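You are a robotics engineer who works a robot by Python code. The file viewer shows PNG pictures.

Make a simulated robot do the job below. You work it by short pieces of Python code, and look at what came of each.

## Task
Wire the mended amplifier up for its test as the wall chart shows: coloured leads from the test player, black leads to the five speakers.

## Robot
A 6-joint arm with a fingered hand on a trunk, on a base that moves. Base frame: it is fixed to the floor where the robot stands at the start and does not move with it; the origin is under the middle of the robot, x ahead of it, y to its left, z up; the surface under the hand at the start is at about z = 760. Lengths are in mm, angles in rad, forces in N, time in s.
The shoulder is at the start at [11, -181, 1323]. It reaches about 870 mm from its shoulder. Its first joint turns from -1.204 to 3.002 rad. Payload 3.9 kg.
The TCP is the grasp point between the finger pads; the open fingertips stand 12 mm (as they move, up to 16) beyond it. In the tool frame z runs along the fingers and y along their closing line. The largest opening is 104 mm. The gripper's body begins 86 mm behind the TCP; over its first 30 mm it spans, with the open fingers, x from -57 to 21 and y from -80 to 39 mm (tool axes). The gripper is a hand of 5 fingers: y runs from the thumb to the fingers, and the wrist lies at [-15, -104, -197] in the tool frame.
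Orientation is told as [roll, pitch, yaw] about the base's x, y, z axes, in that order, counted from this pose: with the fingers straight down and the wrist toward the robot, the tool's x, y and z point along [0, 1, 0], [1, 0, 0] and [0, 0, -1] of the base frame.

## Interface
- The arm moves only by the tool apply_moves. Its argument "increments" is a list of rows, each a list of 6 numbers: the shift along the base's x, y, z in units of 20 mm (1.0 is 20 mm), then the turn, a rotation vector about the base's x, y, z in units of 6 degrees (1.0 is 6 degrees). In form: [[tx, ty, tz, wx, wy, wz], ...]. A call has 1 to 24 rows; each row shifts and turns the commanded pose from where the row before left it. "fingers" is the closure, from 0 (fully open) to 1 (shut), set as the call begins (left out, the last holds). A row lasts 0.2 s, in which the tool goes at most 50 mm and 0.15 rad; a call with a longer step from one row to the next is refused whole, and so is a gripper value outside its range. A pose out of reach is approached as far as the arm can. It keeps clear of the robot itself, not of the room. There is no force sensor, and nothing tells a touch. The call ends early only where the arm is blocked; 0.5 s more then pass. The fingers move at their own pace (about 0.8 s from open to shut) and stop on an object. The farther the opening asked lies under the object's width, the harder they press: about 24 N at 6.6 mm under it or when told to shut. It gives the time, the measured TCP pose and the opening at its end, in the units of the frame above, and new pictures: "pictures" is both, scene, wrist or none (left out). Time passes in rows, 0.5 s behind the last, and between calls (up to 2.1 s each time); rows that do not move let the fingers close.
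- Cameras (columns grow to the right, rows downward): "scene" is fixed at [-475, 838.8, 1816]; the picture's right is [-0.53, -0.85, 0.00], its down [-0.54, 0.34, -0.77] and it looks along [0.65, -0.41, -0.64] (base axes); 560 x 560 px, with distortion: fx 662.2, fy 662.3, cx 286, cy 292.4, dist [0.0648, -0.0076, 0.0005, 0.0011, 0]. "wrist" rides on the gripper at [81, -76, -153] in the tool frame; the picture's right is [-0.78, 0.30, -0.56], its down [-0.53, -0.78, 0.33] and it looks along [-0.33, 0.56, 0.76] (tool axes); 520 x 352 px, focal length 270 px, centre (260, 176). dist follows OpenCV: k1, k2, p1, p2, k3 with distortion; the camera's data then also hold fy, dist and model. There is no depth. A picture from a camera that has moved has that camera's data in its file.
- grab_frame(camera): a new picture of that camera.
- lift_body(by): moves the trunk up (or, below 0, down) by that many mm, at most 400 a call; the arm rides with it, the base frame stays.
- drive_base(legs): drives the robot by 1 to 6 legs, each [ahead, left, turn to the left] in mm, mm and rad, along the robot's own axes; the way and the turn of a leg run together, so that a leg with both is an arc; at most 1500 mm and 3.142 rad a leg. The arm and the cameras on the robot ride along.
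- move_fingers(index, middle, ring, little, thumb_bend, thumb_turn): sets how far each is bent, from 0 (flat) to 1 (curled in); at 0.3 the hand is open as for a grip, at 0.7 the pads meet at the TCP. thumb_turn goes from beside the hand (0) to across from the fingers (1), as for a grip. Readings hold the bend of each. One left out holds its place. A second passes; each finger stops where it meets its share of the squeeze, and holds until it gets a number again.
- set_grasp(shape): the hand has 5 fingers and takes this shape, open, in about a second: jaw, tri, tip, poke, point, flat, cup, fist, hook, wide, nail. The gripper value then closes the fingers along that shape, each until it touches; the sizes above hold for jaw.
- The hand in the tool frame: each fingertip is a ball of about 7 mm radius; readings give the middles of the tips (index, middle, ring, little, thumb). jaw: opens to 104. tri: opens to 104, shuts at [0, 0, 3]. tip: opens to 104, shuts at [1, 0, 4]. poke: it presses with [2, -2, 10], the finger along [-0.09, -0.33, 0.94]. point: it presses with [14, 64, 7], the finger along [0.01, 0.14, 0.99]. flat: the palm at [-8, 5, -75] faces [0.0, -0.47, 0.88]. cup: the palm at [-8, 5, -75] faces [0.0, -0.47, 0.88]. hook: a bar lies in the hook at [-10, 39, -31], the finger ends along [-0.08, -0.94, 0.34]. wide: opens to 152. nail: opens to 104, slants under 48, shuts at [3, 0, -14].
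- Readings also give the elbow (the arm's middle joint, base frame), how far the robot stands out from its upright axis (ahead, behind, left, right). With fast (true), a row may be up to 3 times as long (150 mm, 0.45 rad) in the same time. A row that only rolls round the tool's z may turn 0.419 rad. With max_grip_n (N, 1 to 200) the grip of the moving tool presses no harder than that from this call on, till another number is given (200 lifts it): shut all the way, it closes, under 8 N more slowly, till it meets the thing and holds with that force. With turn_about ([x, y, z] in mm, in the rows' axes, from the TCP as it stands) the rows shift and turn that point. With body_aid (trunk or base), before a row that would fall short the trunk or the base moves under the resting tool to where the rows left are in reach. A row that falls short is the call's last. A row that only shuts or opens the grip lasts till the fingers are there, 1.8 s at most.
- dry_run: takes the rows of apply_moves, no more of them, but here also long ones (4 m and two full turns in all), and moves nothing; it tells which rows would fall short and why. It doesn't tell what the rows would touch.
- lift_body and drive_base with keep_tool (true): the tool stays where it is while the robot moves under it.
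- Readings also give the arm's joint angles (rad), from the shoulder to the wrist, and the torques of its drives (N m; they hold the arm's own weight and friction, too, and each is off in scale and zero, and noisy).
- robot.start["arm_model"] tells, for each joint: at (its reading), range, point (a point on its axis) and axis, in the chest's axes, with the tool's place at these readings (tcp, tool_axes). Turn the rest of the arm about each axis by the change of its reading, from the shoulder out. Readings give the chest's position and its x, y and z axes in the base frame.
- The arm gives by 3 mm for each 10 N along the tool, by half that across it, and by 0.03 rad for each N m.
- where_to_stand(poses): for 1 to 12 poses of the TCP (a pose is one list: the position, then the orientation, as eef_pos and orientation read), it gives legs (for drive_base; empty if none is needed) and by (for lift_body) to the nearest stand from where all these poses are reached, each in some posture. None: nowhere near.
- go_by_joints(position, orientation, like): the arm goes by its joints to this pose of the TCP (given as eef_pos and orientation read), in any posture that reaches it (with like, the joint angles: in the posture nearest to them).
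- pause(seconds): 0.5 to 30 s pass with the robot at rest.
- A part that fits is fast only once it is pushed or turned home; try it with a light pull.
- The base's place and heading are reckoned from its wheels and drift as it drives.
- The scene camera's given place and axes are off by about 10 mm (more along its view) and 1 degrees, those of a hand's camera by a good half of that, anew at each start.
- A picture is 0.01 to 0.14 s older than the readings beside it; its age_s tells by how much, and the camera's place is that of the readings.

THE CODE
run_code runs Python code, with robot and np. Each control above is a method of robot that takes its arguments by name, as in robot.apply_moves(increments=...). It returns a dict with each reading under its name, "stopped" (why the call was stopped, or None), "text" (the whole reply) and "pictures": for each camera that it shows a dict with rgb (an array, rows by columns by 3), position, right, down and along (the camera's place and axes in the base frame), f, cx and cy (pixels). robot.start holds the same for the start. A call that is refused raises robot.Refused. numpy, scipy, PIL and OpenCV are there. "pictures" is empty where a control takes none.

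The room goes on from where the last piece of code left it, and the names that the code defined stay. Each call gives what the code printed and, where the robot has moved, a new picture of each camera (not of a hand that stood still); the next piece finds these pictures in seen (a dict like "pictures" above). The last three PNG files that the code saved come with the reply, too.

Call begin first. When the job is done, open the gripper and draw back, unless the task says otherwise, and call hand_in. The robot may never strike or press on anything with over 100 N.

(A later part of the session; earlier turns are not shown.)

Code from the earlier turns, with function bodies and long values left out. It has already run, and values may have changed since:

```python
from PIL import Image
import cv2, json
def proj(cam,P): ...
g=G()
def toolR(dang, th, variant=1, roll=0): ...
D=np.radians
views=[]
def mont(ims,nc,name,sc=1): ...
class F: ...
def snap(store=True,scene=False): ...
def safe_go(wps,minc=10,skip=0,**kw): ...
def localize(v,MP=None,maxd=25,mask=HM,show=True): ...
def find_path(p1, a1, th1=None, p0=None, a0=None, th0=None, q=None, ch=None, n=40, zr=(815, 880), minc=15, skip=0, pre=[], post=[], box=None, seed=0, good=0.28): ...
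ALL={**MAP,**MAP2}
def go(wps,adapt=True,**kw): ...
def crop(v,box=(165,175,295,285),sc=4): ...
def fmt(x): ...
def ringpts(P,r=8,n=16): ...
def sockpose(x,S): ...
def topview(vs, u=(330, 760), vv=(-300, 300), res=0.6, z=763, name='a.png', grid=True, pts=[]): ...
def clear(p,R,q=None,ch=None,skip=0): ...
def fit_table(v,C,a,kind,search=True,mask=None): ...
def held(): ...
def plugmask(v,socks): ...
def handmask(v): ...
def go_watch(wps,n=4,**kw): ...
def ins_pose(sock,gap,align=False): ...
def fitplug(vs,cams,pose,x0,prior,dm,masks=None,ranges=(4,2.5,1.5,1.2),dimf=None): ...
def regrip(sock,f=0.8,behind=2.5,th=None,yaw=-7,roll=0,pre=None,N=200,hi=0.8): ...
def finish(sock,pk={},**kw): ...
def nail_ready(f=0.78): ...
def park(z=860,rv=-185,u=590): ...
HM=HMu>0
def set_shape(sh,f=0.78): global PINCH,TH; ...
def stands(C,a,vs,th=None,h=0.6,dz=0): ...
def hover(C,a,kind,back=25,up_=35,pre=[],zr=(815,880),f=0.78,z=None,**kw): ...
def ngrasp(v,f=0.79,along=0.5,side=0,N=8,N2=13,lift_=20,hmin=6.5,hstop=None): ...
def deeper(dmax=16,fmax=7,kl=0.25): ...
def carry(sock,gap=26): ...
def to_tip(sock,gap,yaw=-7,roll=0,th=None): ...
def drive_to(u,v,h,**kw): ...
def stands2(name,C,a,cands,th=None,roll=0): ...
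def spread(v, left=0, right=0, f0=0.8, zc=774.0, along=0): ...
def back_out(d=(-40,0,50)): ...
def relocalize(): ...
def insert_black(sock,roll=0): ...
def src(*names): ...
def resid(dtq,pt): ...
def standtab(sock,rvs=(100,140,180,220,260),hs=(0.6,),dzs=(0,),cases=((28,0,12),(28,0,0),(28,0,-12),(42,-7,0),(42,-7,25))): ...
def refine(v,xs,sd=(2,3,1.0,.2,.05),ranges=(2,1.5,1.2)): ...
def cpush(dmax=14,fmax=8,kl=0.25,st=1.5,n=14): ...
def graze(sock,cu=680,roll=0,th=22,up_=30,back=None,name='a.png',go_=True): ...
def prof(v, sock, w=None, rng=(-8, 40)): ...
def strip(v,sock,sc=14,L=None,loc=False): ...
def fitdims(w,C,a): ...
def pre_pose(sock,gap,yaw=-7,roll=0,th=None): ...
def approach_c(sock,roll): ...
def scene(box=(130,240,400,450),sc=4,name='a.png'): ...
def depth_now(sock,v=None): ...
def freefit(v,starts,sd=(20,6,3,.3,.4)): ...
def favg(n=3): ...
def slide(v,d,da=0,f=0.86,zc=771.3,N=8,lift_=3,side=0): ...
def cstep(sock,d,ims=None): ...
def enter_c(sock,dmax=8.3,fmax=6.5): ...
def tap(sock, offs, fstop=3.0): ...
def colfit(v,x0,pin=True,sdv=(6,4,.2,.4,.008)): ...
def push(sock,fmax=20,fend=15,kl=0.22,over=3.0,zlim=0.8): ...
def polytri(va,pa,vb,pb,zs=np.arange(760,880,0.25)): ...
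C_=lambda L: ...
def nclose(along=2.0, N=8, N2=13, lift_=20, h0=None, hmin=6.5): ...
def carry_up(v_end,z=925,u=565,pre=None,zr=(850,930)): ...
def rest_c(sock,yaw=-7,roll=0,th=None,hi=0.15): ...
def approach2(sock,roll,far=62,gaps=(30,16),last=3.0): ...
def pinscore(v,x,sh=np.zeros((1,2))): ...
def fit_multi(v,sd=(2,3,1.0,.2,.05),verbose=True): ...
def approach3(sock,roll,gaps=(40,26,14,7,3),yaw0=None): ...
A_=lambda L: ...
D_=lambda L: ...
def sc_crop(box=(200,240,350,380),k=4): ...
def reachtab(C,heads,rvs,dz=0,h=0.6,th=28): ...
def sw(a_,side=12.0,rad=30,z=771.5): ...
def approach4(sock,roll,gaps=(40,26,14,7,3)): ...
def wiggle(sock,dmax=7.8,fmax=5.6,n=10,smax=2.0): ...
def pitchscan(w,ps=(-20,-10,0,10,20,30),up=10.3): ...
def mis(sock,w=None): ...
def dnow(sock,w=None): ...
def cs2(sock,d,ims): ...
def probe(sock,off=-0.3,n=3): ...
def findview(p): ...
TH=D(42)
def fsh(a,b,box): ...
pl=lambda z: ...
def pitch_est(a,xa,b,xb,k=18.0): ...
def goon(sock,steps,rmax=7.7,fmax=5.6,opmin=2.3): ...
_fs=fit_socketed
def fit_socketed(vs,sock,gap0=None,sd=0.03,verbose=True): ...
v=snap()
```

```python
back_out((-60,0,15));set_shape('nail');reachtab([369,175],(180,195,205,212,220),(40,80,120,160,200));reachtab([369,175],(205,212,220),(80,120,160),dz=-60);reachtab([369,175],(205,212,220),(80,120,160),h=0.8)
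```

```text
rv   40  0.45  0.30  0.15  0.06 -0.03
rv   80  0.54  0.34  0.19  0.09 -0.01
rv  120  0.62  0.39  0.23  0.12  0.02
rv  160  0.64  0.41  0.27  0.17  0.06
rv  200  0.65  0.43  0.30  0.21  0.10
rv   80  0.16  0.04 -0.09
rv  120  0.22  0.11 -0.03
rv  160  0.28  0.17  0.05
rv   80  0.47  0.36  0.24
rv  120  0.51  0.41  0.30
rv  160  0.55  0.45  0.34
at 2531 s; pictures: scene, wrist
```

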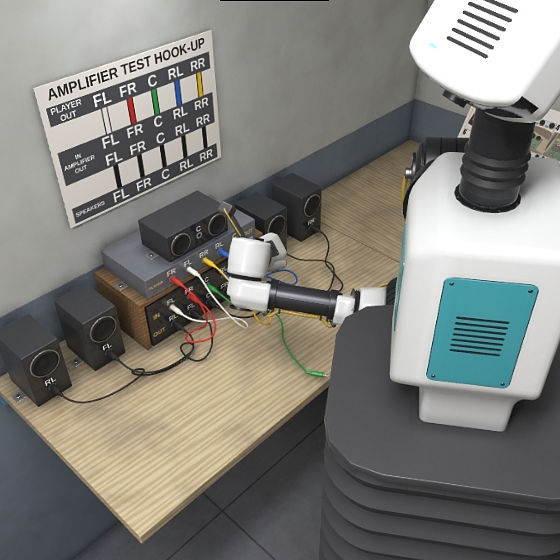

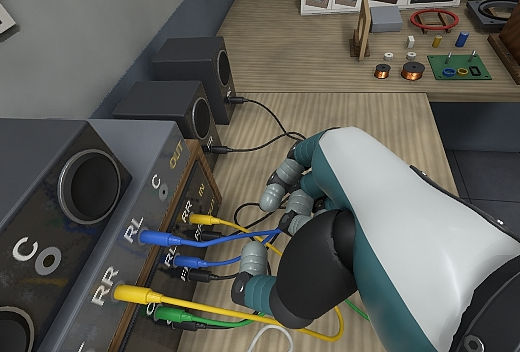

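```python
R=toolR(D(30),TH);safe_go([(np.array([520,215,945.]),R)],skip=2)
wps=find_path([410,215,880],D(185),zr=(900,945),skip=2,n=80);go(wps,hold=2,fingers=0.78);v=snap();topview([v],u=(320,500),vv=(100,280),res=0.25,z=765,name='b.png')
C,a=fit_table(v,np.array([369,175,765.5]),D(210),'c')
```

```text
path q 0.29 (84.7, 2, 22) [array([504., 238., 900.]), array([458., 245., 907.]), array([410., 215., 880.])]
table fit [369.12 176.39] 209.4 deg score 32.5
at 2539 s; pictures: scene, wrist, b.png
```

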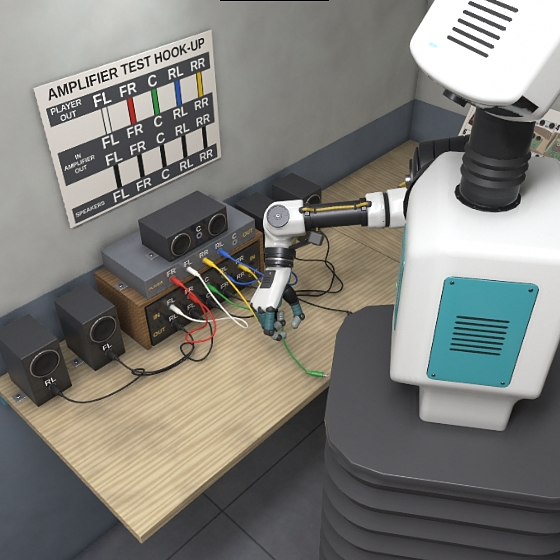

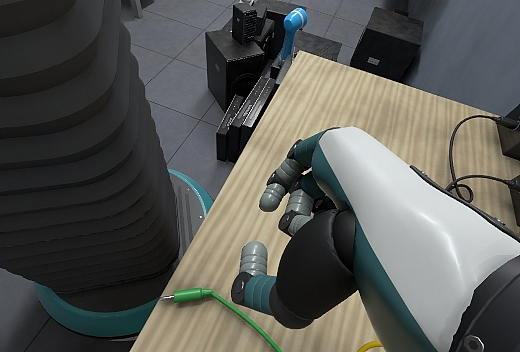

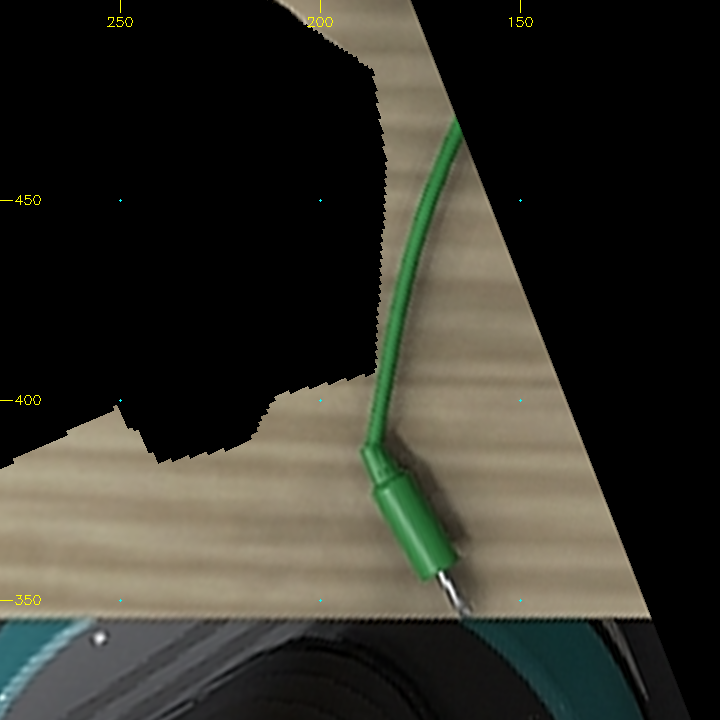

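```python
v=hover(C,a,'c');print(g.q)
```

```text
path q 0.17 (33.3, 6, 5) [array([398., 201., 846.]), array([387., 187., 811.]), array([387., 187., 786.])]
table fit [369.57 176.15] 210.3 deg score 38.4
[-0.02  0.55  0.    1.41  1.23 -1.83 -1.36]
at 2540 s; pictures: scene, wrist, a.png
```

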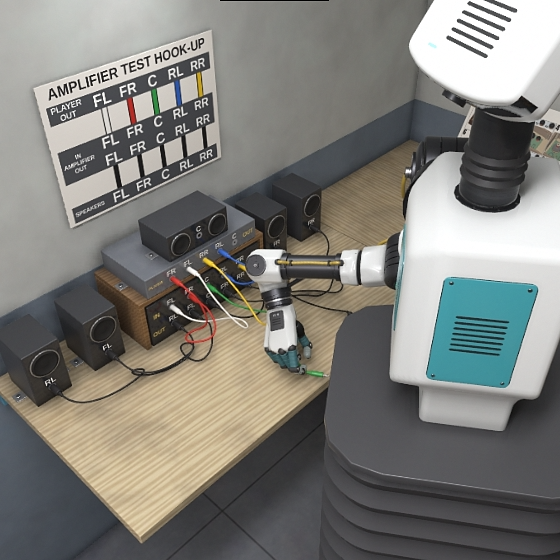

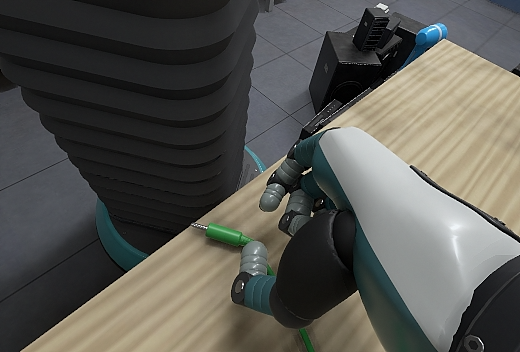

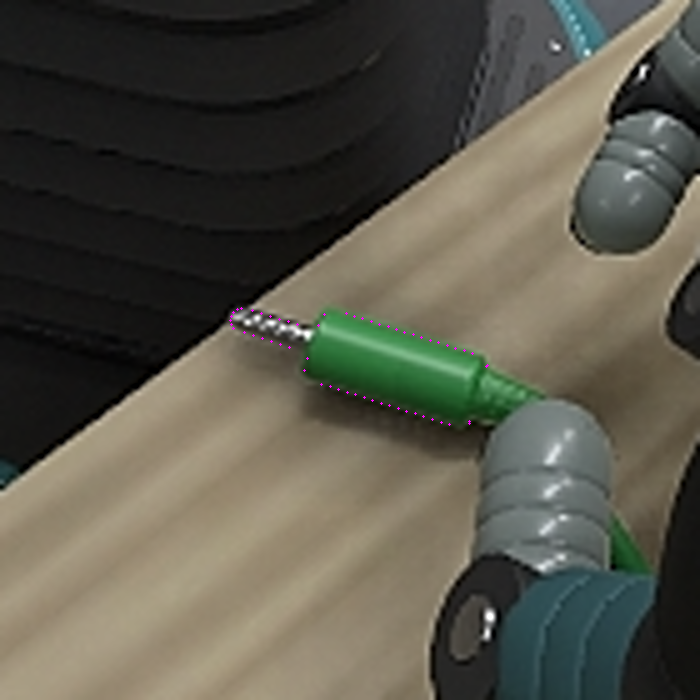

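```python
v=ngrasp(v,f=0.8,along=1.2,N=12,N2=0);print(g.r['opening'],g.ih0);g.ih0[2]=11.2;g.ih0[4]=0;vs_=views[-2];x_=fit_multi(vs_);x=fit_multi(v);pitch_est(vs_,x_,v,x)
```

```text
table fit [368.89 176.42] 211.0 deg score 23.8
 down 11.7/11.4/-0.6N 10.4/11.3/0.9N 9.4/9.3/-0.4N 8.2/8.4/2.5N
 shut [  4.3   8.3 -13.2   3.2 -12.8 -15.3]
 on bench C [-3.04  1.   11.23] yaw 0.0 pitch 0.3 pinch [-3.38  2.25 14.34]
 lifted [  4.3   8.3 -13.2   3.5 -13.1 -15.2]
multi score 27.8 C [-2.57  2.53 11.2 ] yaw 3.3 pitch 0.2 pin 0.43
4.7 [-3.04  1.   11.23  0.    0.01]
multi score 27.2 C [-2.44  3.35 11.21] yaw -2.6 pitch 0.1 pin 0.69
multi score 28.0 C [-2.57  2.51 11.18] yaw 3.2 pitch -0.1 pin 0.43
index [-0.12  0.25] 1.00 thumb [-0.12  0.12] 0.99 line yaw -0.1, apparent 5.8 -> pitch -13.8
at 2547 s; pictures: scene, wrist, b.png
```

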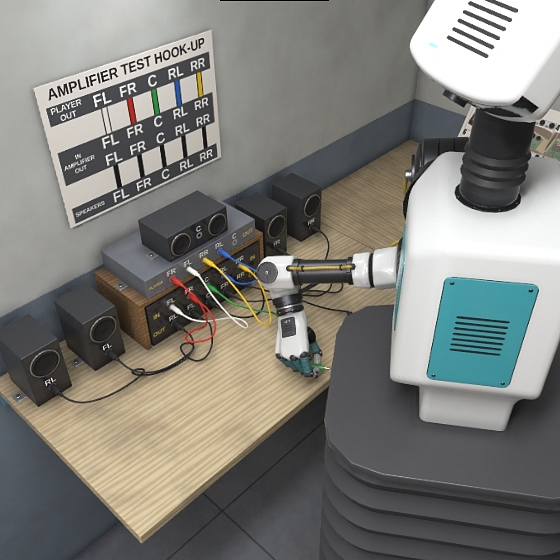

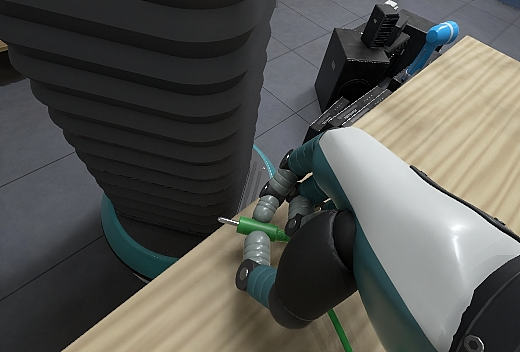

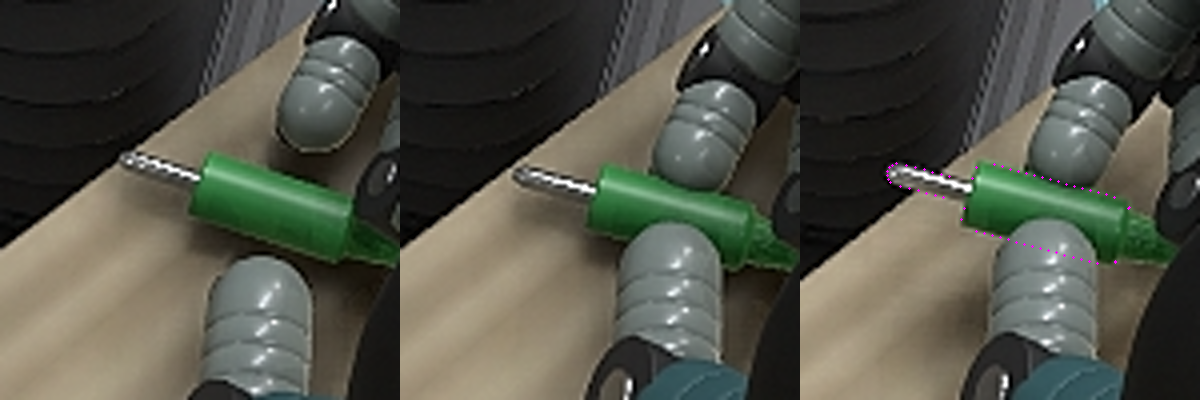

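```python
x_=refine(vs_,x.copy(),ranges=(1.2,1.0));print(fmt(x_));pitch_est(vs_,x_,v,x)
wps=find_path([445,200,870],D(10),pre=[(g.cp+[25,25,40],toolR(D(195),TH))],skip=2,minc=12,zr=(830,880),n=100);go_watch(wps)
v=snap();x=fit_multi(v);pitch_est(vs_,x_,v,x);scene((150,230,350,430),5,'a.png')
```

```text
C [-2.62  2.3  11.19] yaw 3.1 pitch -0.1
index [-0.12  0.25] 1.00 thumb [-0.12  0.12] 0.99 line yaw -0.1, apparent 0.0 -> pitch -0.3
path q 0.00 (34.5, 6, 5) [array([392., 200., 814.]), array([409., 200., 833.]), array([427., 200., 851.]), array([445., 200., 870.])]
Traceback (most recent call last):
  File "code347", line 2, in <module>
    wps=find_path([445,200,870],D(10),pre=[(g.cp+[25,25,40],toolR(D(195),TH))],skip=2,minc=12,zr=(830,880),n=100);go_watch(wps)
  File "code26", line 34, in find_path
    if best[3]<0.05 or best[4][0]<minc-8: raise RuntimeError('poor path')
                                          ^^^^^^^^^^^^^^^^^^^^^^^^^^^^^^^
RuntimeError: poor path
at 2547 s; pictures: none, as the robot has not moved
```

```python
R=toolR(D(10),TH)
wps=find_path([455,205,850],D(50),pre=[(g.cp+[25,25,40],toolR(D(195),TH))],post=[(np.array([455,150,865.]),toolR(D(20),TH))],skip=2,minc=12,zr=(825,870),n=100);go_watch(wps)
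v=snap();x=fit_multi(v);pitch_est(vs_,x_,v,x);scene((150,230,350,430),5,'a.png')
```

```text
path q 0.25 (34.5, 6, 5) [array([392., 200., 814.]), array([413., 202., 826.]), array([434., 203., 838.]), array([455., 205., 850.]), array([455., 150., 865.])]
    [394. 200. 815.] 190 [  4.8   8.  -14.    3.5 -13.1 -15.2] 4.8
    [403. 200. 822.] 168 [  4.8   8.  -14.    3.5 -13.1 -15.2] 5.1
    [412. 201. 826.] 147 [  4.8   8.  -14.    3.5 -13.1 -15.2] 5.1
    [422. 202. 831.] 125 [  3.6   7.8 -14.5   4.4 -13.  -15.9] 5.2
    [431. 202. 837.] 104 [  3.6   7.8 -14.5   4.4 -13.  -15.9] 4.7
    [442. 205. 842.] 82 [  3.6   7.8 -14.5   3.7 -14.  -15. ] 4.9
    [452. 205. 848.] 61 [  3.6   7.8 -14.5   3.7 -14.  -15. ] 4.9
    [456. 187. 853.] 40 [  4.2   6.5 -13.1   2.2 -13.1 -14.7] 3.8
    [455. 150. 864.] 20 [  4.2   6.5 -13.1   2.2 -13.1 -14.7] 3.5
multi score 33.0 C [-3.13  3.52 11.15] yaw 3.6 pitch -0.2 pin 0.93
index [-0.5   3.62] 0.97 thumb [-0.38  1.75] 0.99 line yaw -0.8, apparent 0.5 -> pitch -3.0
at 2559 s; pictures: scene, wrist, c.png, a.png
```

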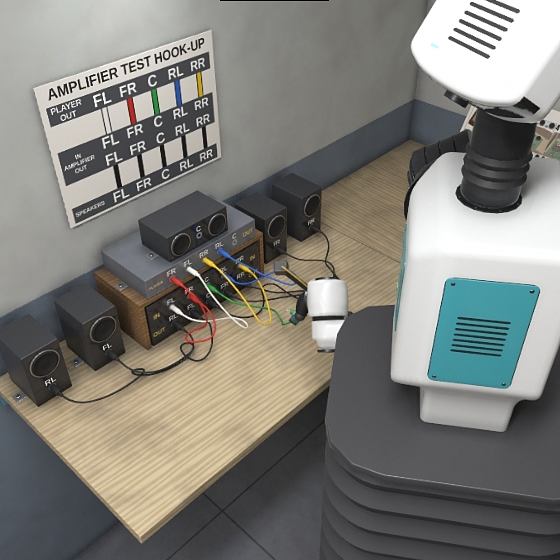

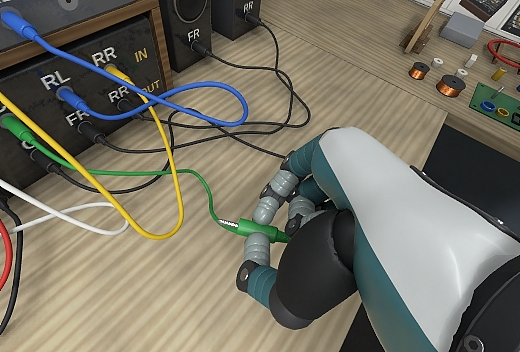

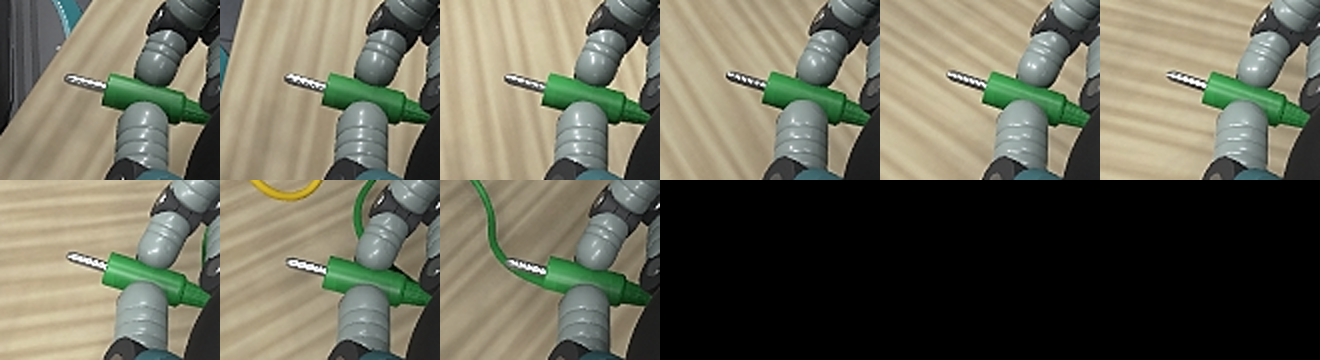

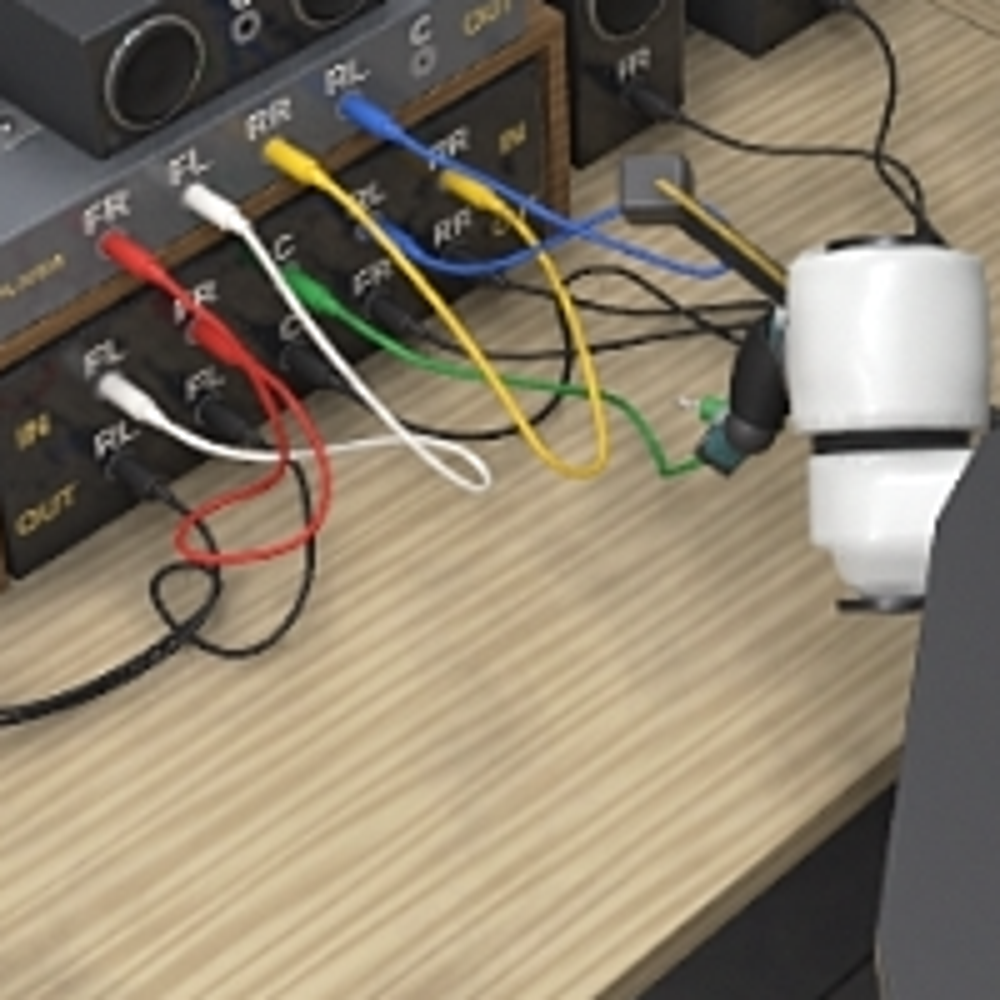

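```python
drive_to(15,286,0.6);held();print(g.r['opening'])
go_watch([(np.array([465,50,900.]),toolR(D(8),TH)),(np.array([510,50,940.]),toolR(D(0),TH)),(np.array([570,92,945.]),toolR(D(0),TH))],n=3)
v=relocalize();g.ih0[2]=10.2;x=fit_multi(v);g.ih=x;pitch_est(vs_,x_,v,x);print(g.r['opening']);scene((150,230,350,430),4,'a.png')
for r_ in (0,8,12,16,20):
    g.roll=D(r_);p,R=ins_pose('P_C',-9,True);print(r_,clear(p,R,None,None,2))
```

```text
base [ 13.97 287.08   0.6 ] tcp [449.37 101.27 864.03]
3.5
    [462.  63. 891.] 11 [  4.2   6.5 -13.1   2.9 -13.3 -15.4] 3.5
    [487.  49. 921.] 4 [  4.2   6.5 -13.1   2.9 -13.3 -15.4] 3.5
    [526.  59. 942.] 0 [  4.2   6.5 -13.1   2.9 -13.3 -15.4] 3.5
    [570.  91. 945.] -0 [  4.2   6.5 -13.1   3.5 -13.2 -15.1] 3.5
no rings
multi score 31.6 C [-2.05  2.71 10.14] yaw -0.1 pitch -0.3 pin 0.83
index [-1.    2.75] 0.97 thumb [-2.5   0.25] 0.98 line yaw -4.4, apparent -3.1 -> pitch -2.9
3.5
0 (4.9, 7, 26)
8 (6.0, 50, 1)
12 (6.0, 50, 1)
16 (6.0, 50, 1)
20 (6.0, 50, 1)
at 2567 s; pictures: scene, wrist, c.png, a.png
```

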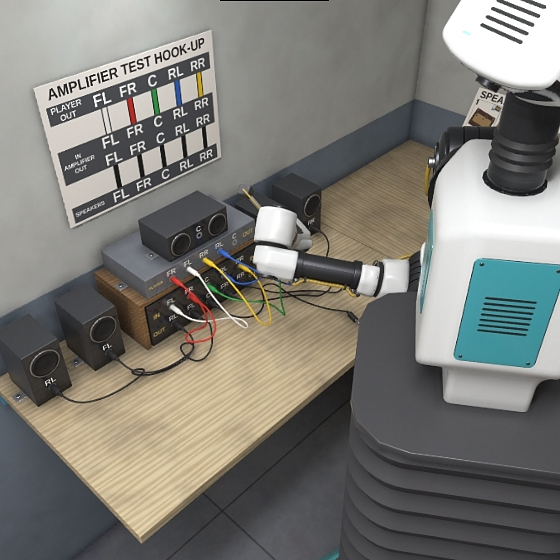

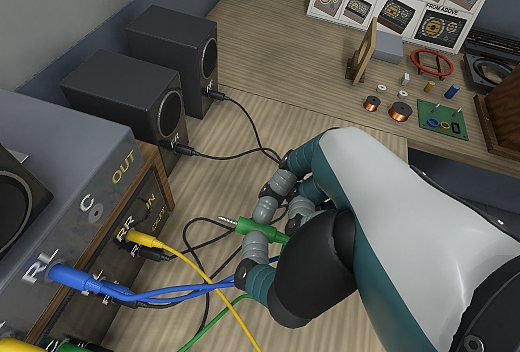

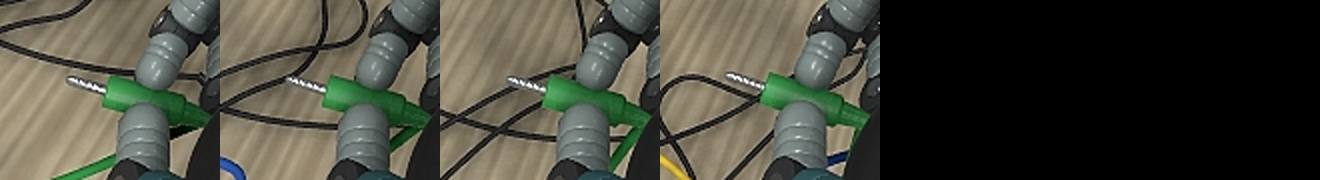

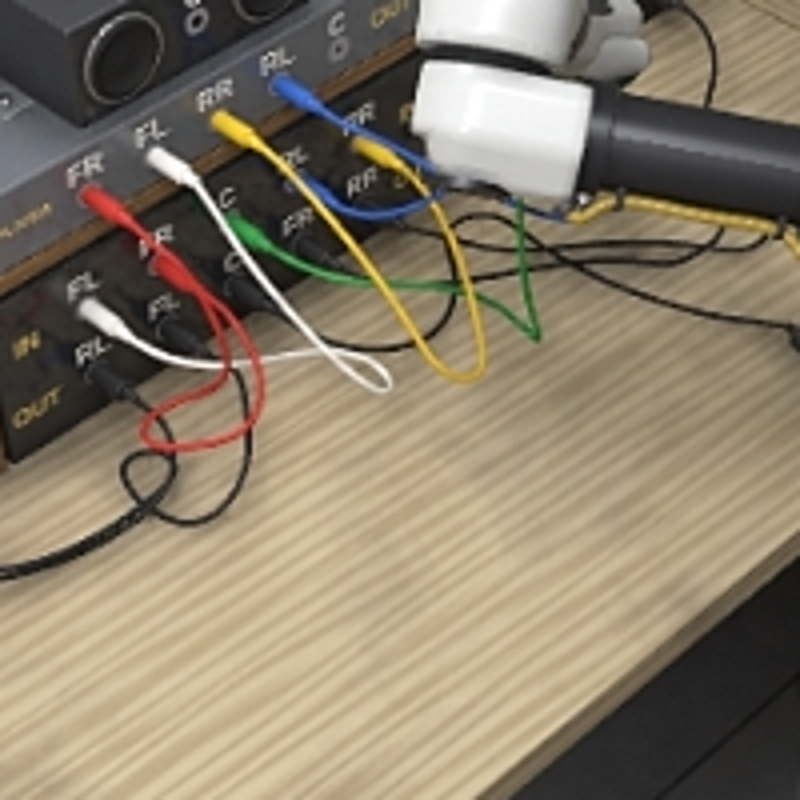

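```python
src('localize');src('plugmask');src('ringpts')
def ringview(v,sock,hw=22,sc=14):
    c=proj(v['cam'],[ALL[sock]])[0];x0,y0=int(c[0])-hw,int(c[1])-hw;im=crop(v,(x0,y0,x0+2*hw,y0+2*hw),sc).copy()
    for q_ in proj(v['cam'],np.r_[ringpts(ALL[sock]),[ALL[sock]]]): cv2.circle(im,(int((q_[0]-x0+.5)*sc),int((q_[1]-y0+.5)*sc)),2,(0,255,0),-1)
    return im
Image.fromarray(ringview(v,'P_C')).save('a.png')
```

```text
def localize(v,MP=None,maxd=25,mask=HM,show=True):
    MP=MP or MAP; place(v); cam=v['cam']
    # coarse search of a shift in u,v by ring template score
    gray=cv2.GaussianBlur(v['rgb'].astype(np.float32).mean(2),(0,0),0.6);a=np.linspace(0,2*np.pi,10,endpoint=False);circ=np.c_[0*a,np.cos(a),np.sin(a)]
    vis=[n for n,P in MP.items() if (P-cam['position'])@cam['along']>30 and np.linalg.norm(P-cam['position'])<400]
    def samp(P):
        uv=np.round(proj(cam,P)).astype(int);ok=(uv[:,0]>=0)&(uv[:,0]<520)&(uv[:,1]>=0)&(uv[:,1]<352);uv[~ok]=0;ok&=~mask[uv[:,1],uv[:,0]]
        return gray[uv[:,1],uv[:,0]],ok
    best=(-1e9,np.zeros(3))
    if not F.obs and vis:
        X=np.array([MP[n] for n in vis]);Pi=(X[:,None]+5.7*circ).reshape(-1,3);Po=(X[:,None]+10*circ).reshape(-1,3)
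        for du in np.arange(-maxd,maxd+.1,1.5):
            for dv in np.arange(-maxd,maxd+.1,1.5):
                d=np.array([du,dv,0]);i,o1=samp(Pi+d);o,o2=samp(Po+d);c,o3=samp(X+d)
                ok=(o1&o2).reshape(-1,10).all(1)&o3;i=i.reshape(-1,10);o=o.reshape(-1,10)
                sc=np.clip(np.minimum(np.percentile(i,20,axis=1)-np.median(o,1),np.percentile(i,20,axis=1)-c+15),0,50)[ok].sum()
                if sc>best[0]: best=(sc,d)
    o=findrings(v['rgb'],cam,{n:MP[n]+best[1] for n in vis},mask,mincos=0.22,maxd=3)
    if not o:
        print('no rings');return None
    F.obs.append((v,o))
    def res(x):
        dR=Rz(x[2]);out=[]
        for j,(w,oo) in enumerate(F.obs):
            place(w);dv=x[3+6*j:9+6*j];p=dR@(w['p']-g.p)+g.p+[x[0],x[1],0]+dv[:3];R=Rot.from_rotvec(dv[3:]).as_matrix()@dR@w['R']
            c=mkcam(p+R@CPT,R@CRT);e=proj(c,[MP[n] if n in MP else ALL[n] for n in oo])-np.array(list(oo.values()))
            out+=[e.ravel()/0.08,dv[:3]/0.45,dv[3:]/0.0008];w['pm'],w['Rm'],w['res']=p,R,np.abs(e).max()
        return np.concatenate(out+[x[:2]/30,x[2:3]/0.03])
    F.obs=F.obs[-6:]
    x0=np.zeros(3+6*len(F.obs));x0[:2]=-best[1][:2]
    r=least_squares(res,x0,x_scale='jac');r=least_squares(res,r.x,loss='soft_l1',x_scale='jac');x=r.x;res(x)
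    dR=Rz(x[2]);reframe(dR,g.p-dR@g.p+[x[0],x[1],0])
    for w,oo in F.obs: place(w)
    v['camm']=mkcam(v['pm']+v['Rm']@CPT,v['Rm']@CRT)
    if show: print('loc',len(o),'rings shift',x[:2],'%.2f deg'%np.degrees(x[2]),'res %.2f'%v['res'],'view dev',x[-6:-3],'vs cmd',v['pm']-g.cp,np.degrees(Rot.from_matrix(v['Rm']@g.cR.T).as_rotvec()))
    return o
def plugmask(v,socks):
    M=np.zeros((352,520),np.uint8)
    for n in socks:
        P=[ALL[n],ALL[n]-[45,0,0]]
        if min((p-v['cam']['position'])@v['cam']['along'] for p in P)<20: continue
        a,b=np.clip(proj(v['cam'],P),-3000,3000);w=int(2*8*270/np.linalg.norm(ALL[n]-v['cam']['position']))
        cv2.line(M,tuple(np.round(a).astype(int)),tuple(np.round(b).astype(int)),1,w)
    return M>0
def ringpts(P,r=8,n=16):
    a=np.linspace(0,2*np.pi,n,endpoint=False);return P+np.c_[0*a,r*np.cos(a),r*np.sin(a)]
at 2567 s; pictures: a.png
```

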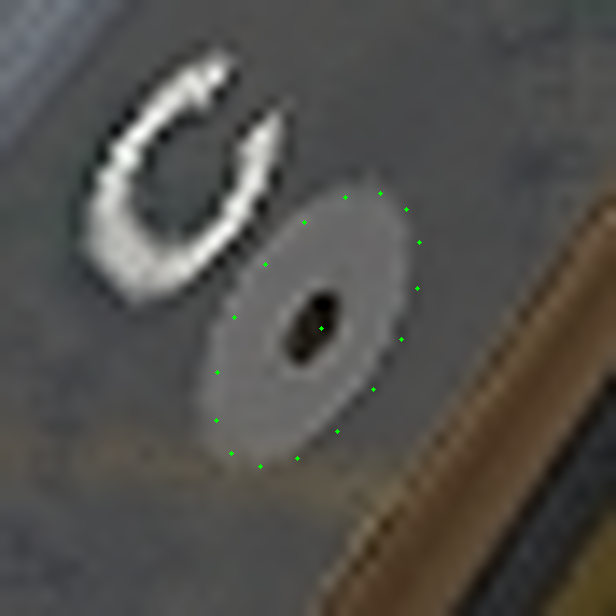

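```python
print(len(F.obs));localize(v,{n:P for n,P in ALL.items() if n not in g.done},mask=HM|plugmask(v,g.done),maxd=1.5)
g.ih0[4]=D(0);v=approach4('P_C',10)
for w in views[-5:]: pitch_est(vs_,x_,w,fit_multi(w,verbose=False))
mont([crop(w,(210,195,290,255),8) for w in (vs_,v)],2,'b.png')
```

```text
0
loc 1 rings shift [-0.62 -0.01] 0.00 deg res 0.00 view dev [-0. -0. -0.] vs cmd [ 0.69 -0.26  0.15] [-0.06 -0.13 -0.26]
   C [-1.92  2.67 10.16] yaw -0.7 pitch -0.2 sc 31 rings 1 tip-sock [-53.26  -1.65  -0.67] dir -0.9 -0.3
   C [-1.7   2.77 10.19] yaw -0.1 pitch 0.1 sc 38 rings 1 tip-sock [-39.61   0.47  -0.11] dir -0.4 0.1
   C [-1.82  2.68 10.17] yaw -0.2 pitch -0.1 sc 34 rings 1 tip-sock [-25.98  -0.1    0.03] dir -0.4 -0.1
   C [-2.56  2.68 10.17] yaw 0.2 pitch -0.1 sc 30 rings 0 tip-sock [-14.12  -0.11   0.17] dir -0.4 -0.0
   C [-1.73  2.8  10.2 ] yaw 0.0 pitch 0.2 sc 35 rings 0 tip-sock [-6.98  0.17 -0.06] dir -0.3 0.1
   C [-1.91  2.75 10.17] yaw 0.0 pitch -0.1 sc 30 rings 0 tip-sock [-3.11 -0.04 -0.17] dir -0.2 0.0
(6.0, 50, 1) op 3.4
index [-1.    2.88] 0.97 thumb [-2.25  0.25] 0.98 line yaw -3.9, apparent -3.3 -> pitch -1.5
index [-1.  3.] 0.97 thumb [-2.38  0.25] 0.98 line yaw -4.2, apparent -3.3 -> pitch -2.2
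index [-1.38  2.75] 0.96 thumb [-2.5   0.25] 0.97 line yaw -3.6, apparent -2.9 -> pitch -1.6
index [-1.25  2.88] 0.97 thumb [-2.5   0.38] 0.95 line yaw -3.9, apparent -3.2 -> pitch -1.6
index [-1.25  2.88] 0.97 thumb [-2.38  0.38] 0.97 line yaw -3.6, apparent -3.1 -> pitch -1.2
at 2574 s; pictures: scene, wrist, a.png, b.png
```

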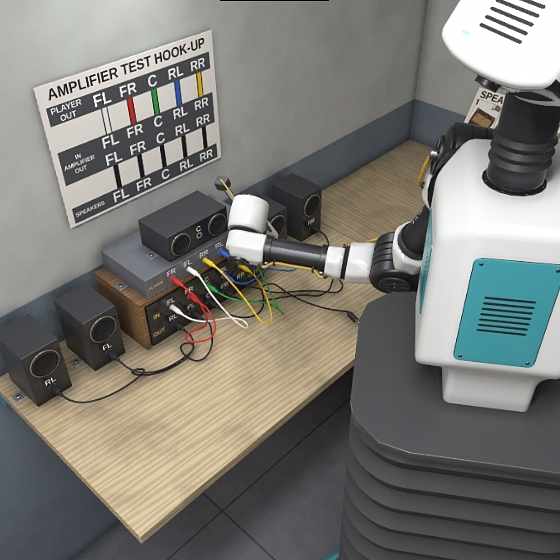

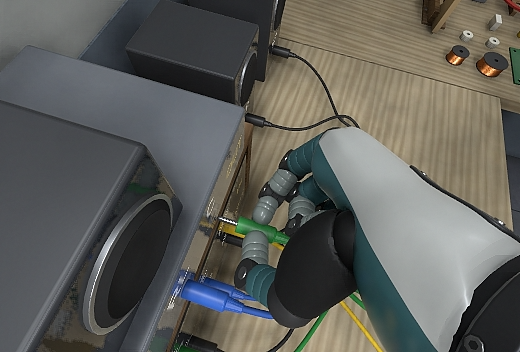

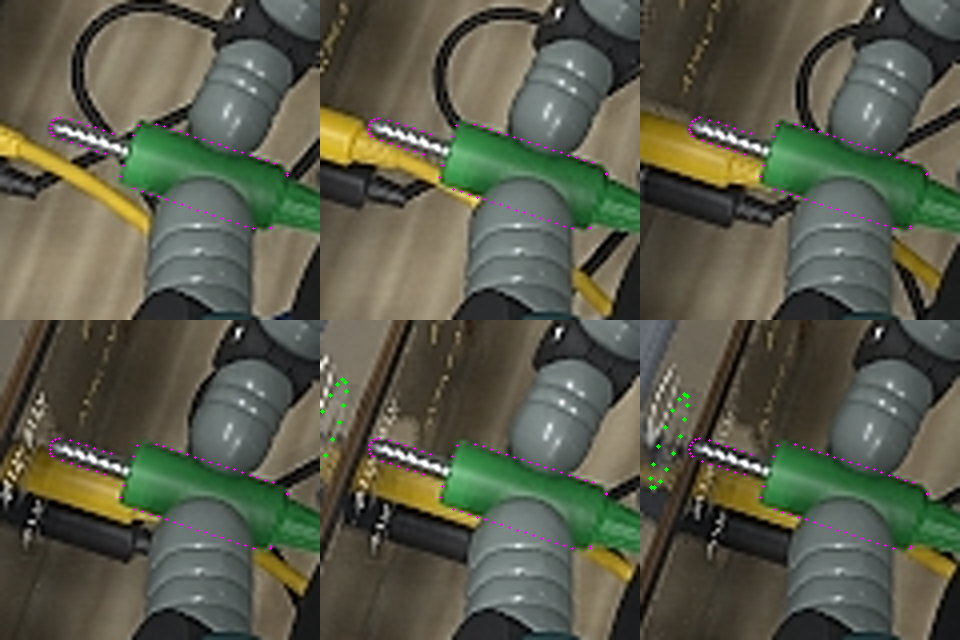

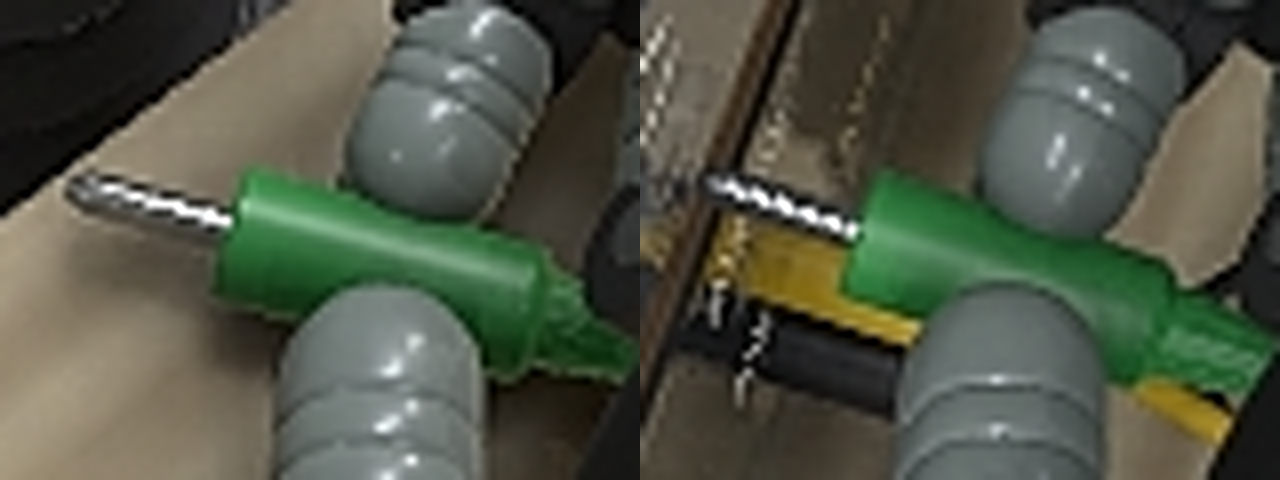

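```python
probe('P_C',0.7)
```

```text
[3.8 0.  0. ] dep 0.8 real -0.5 F [-0.58  0.11  0.24] along -2.4 yaw 0.1 op 4.2 pinch [-28.47  -1.07   3.69]
[1. 0. 0.] dep 1.8 real 0.9 F [-0.43  0.1   0.35] along -2.4 yaw -0.1 op 4.2 pinch [-26.98  -1.32   4.25]
[1. 0. 0.] dep 2.8 real 1.3 F [ 0.22 -0.4  -0.33] along -2.4 yaw 0.0 op 4.2 pinch [-26.66  -0.13   4.38]
[1. 0. 0.] dep 3.8 real 1.9 F [-1.64 -0.08  0.1 ] along -2.4 yaw 1.0 op 4.5 pinch [-25.62  -1.34   4.68]
at 2578 s; pictures: scene, wrist, b.png
```

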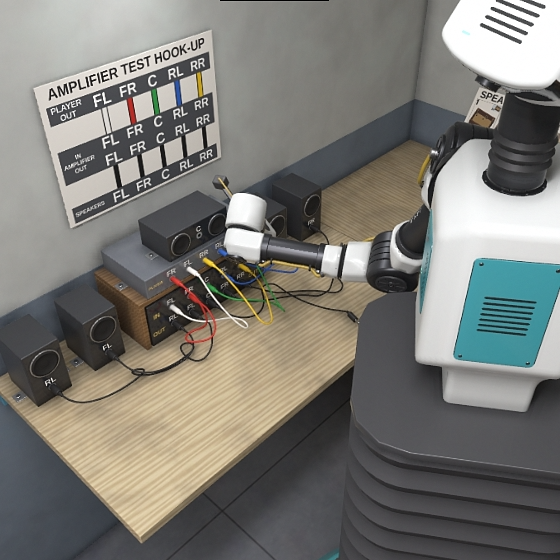

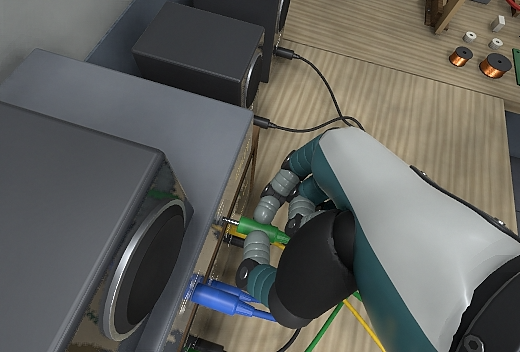

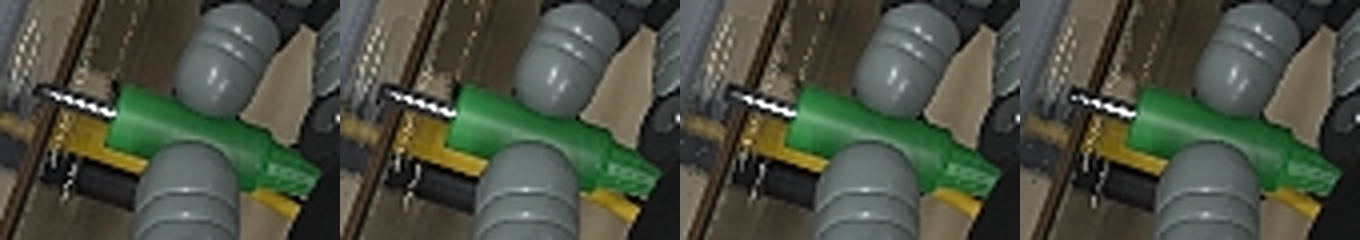

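```python
goon('P_C',[(1.0,0.3,0),(1.0,0.2,0.3),(0.9,0,-0.4),(0.8,0.4,-0.3),(0.8,-0.5,0.6),(0.8,0,0)])
```

```text
[1.  0.3 0. ] dep 4.8 real 2.2 F [-1.21 -0.97 -0.46] along -2.5 yaw -0.1 op 4.5 pinch [-25.24  -1.6    5.53]
[1.  0.2 0.3] dep 5.8 real 3.8 F [-2.85 -0.63 -0.04] along -2.8 yaw 0.9 op 4.2 pinch [-23.27  -1.33   5.53]
[ 0.9  0.  -0.4] dep 6.7 real 4.3 F [-3.99 -0.21  0.5 ] along -2.9 yaw 0.6 op 4.3 pinch [-22.75  -0.88   4.62]
[ 0.8  0.4 -0.3] dep 7.5 real 5.3 F [-4.41 -0.78 -0.04] along -3.0 yaw 1.1 op 4.5 pinch [-21.62  -0.68   4.63]
[ 0.2 -0.5  0.6] dep 7.7 real 5.2 F [-3.82 -0.93 -0.3 ] along -3.0 yaw 1.1 op 4.5 pinch [-21.62  -0.68   4.63]
[0.8 0.  0. ] dep 8.5 real 5.9 F [-3.25 -0.97 -0.37] along -3.3 yaw 0.3 op 4.5 pinch [-20.72  -0.51   4.94]
at 2583 s; pictures: scene, wrist, b.png
```

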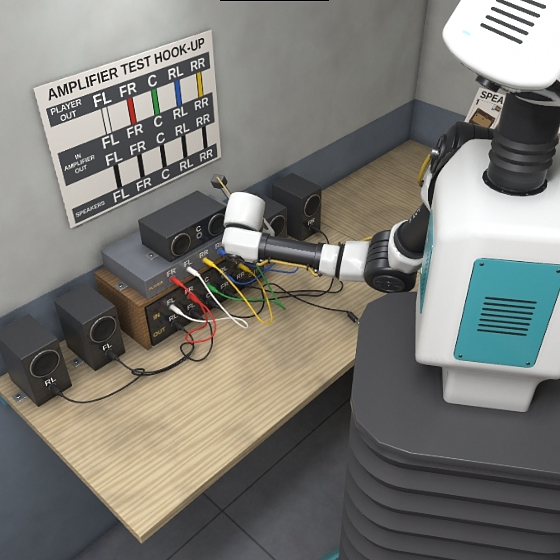

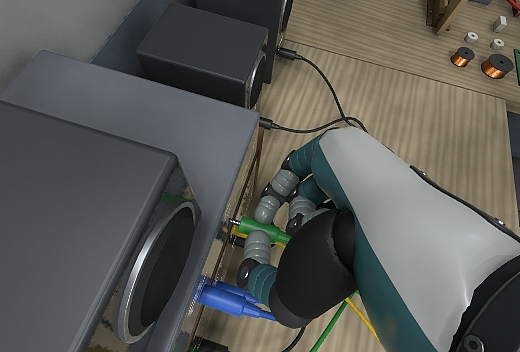

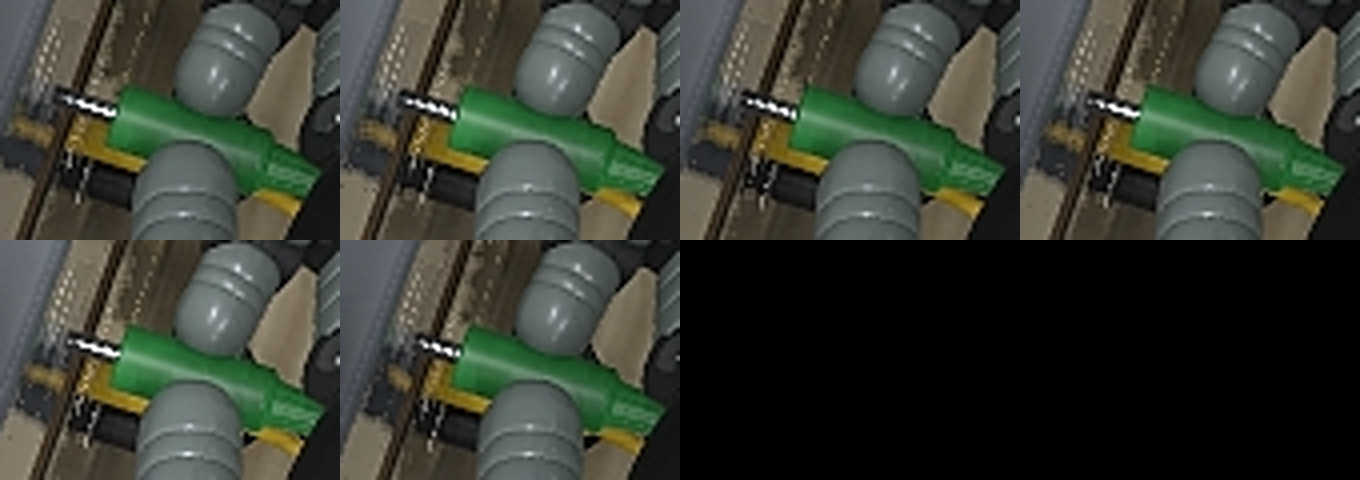

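```python
goon('P_C',[(1.0,-0.3,0),(0.9,0,-0.4),(0.9,-0.2,0.4),(0.8,0,0),(0.8,0,-0.3)],rmax=7.8,fmax=6)
```

```text
[ 1.  -0.3  0. ] dep 9.5 real 6.7 F [-4.64 -0.24  0.82] along -3.3 yaw 1.2 op 4.5 pinch [-19.86  -0.37   4.73]
[ 0.3  0.  -0.4] dep 9.8 real 7.1 F [-3.27 -0.25  0.02] along -3.5 yaw 2.3 op 4.5 pinch [-19.26  -1.18   4.33]
[ 0.9 -0.2  0.4] dep 10.7 real 7.4 F [-3.65 -0.07  0.05] along -3.5 yaw 2.0 op 4.5 pinch [-19.01  -1.18   4.52]
[0.8 0.  0. ] dep 11.5 real 7.5 F [-4.73  0.55  0.41] along -3.4 yaw 2.1 op 4.5 pinch [-18.76  -0.83   4.5 ]
[ 0.2  0.  -0.3] dep 11.8 real 8.8 F [-5.41 -0.62  0.38] along -3.4 yaw -0.6 op 4.4 pinch [-17.54   0.09   4.41]
at 2586 s; pictures: scene, wrist, b.png
```

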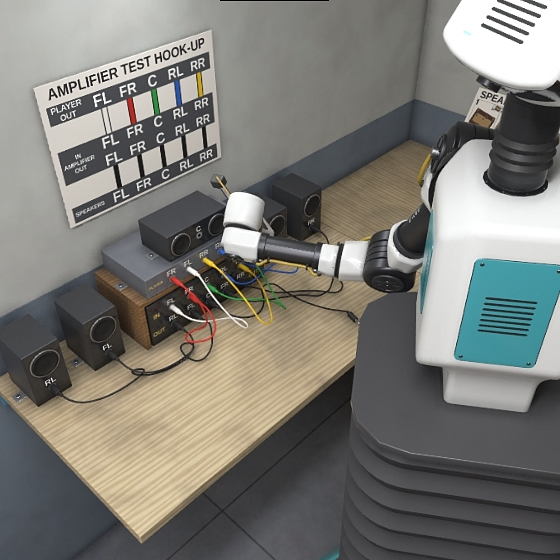

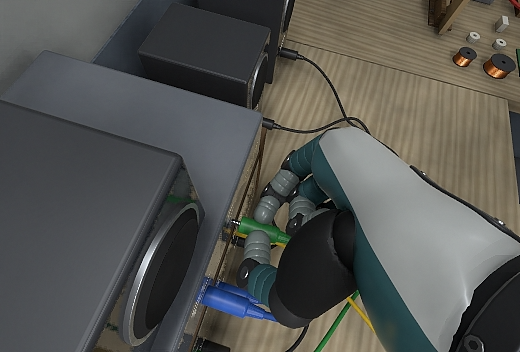

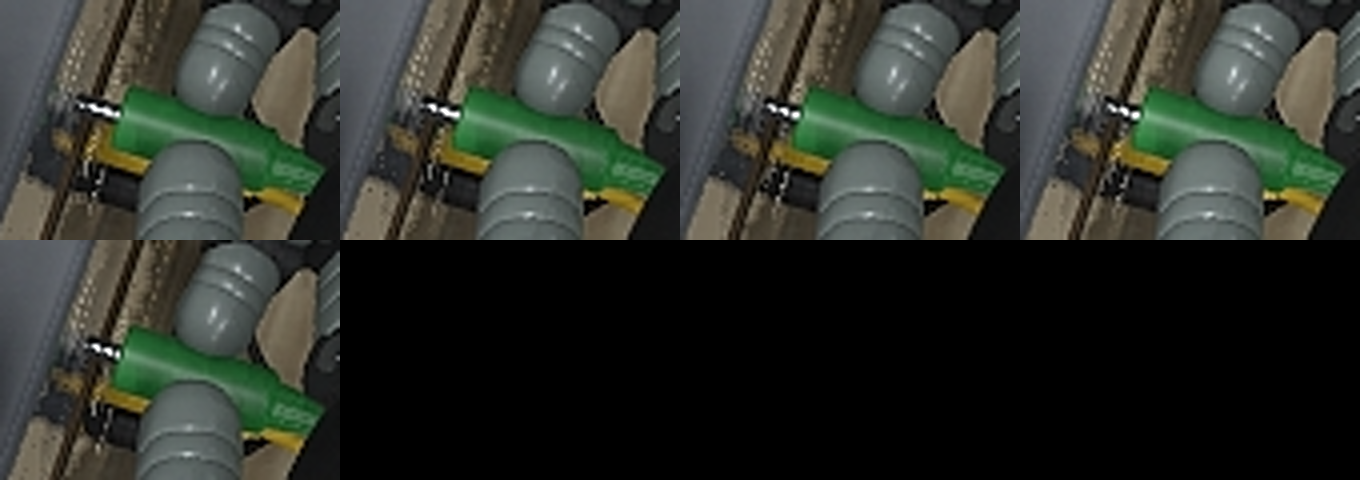

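```python
g.gaphint=5.8;x=rest_c('P_C')
v=snap();mont([strip(v,n,12,25.3) for n in ('P_C','P_RL')],2,'a.png')
```

```text
no rings
no rings
gap 5.9 yaw 0.1 pitch 3.3 [-0.1   0.45 -0.43]
no rings
 before closing, error [-0.43  0.76  0.18]
 regrip sep 21.4 [  0.8   9.2   3.7   0.6 -12.2   3.6] [-1.32  0.62  0.71]
  push adv:moved/F 4:1.3/5N 6:2.2/9N 8:2.3/12N 10:4.2/14N 12:5.6/17N 14:8.1/12N 16:9.2/14N 18:9.7/17N lat [ 1.68 -0.38] F [-16.64   1.06  -0.61] [ 0.8  9.2  3.7 -0.9 -7.8  2. ]
  pull [ 2.19 -1.17 -4.96]
no rings
gap 1.9 yaw -0.1 pitch 0.0 [ 0.    0.05 -0.04] score 35 next best 25 at 6.8
 GAP P_C 1.91 [-0.2  0.1] [ 0.    0.01 -0.01]
at 2616 s; pictures: scene, wrist, c.png, a.png
```

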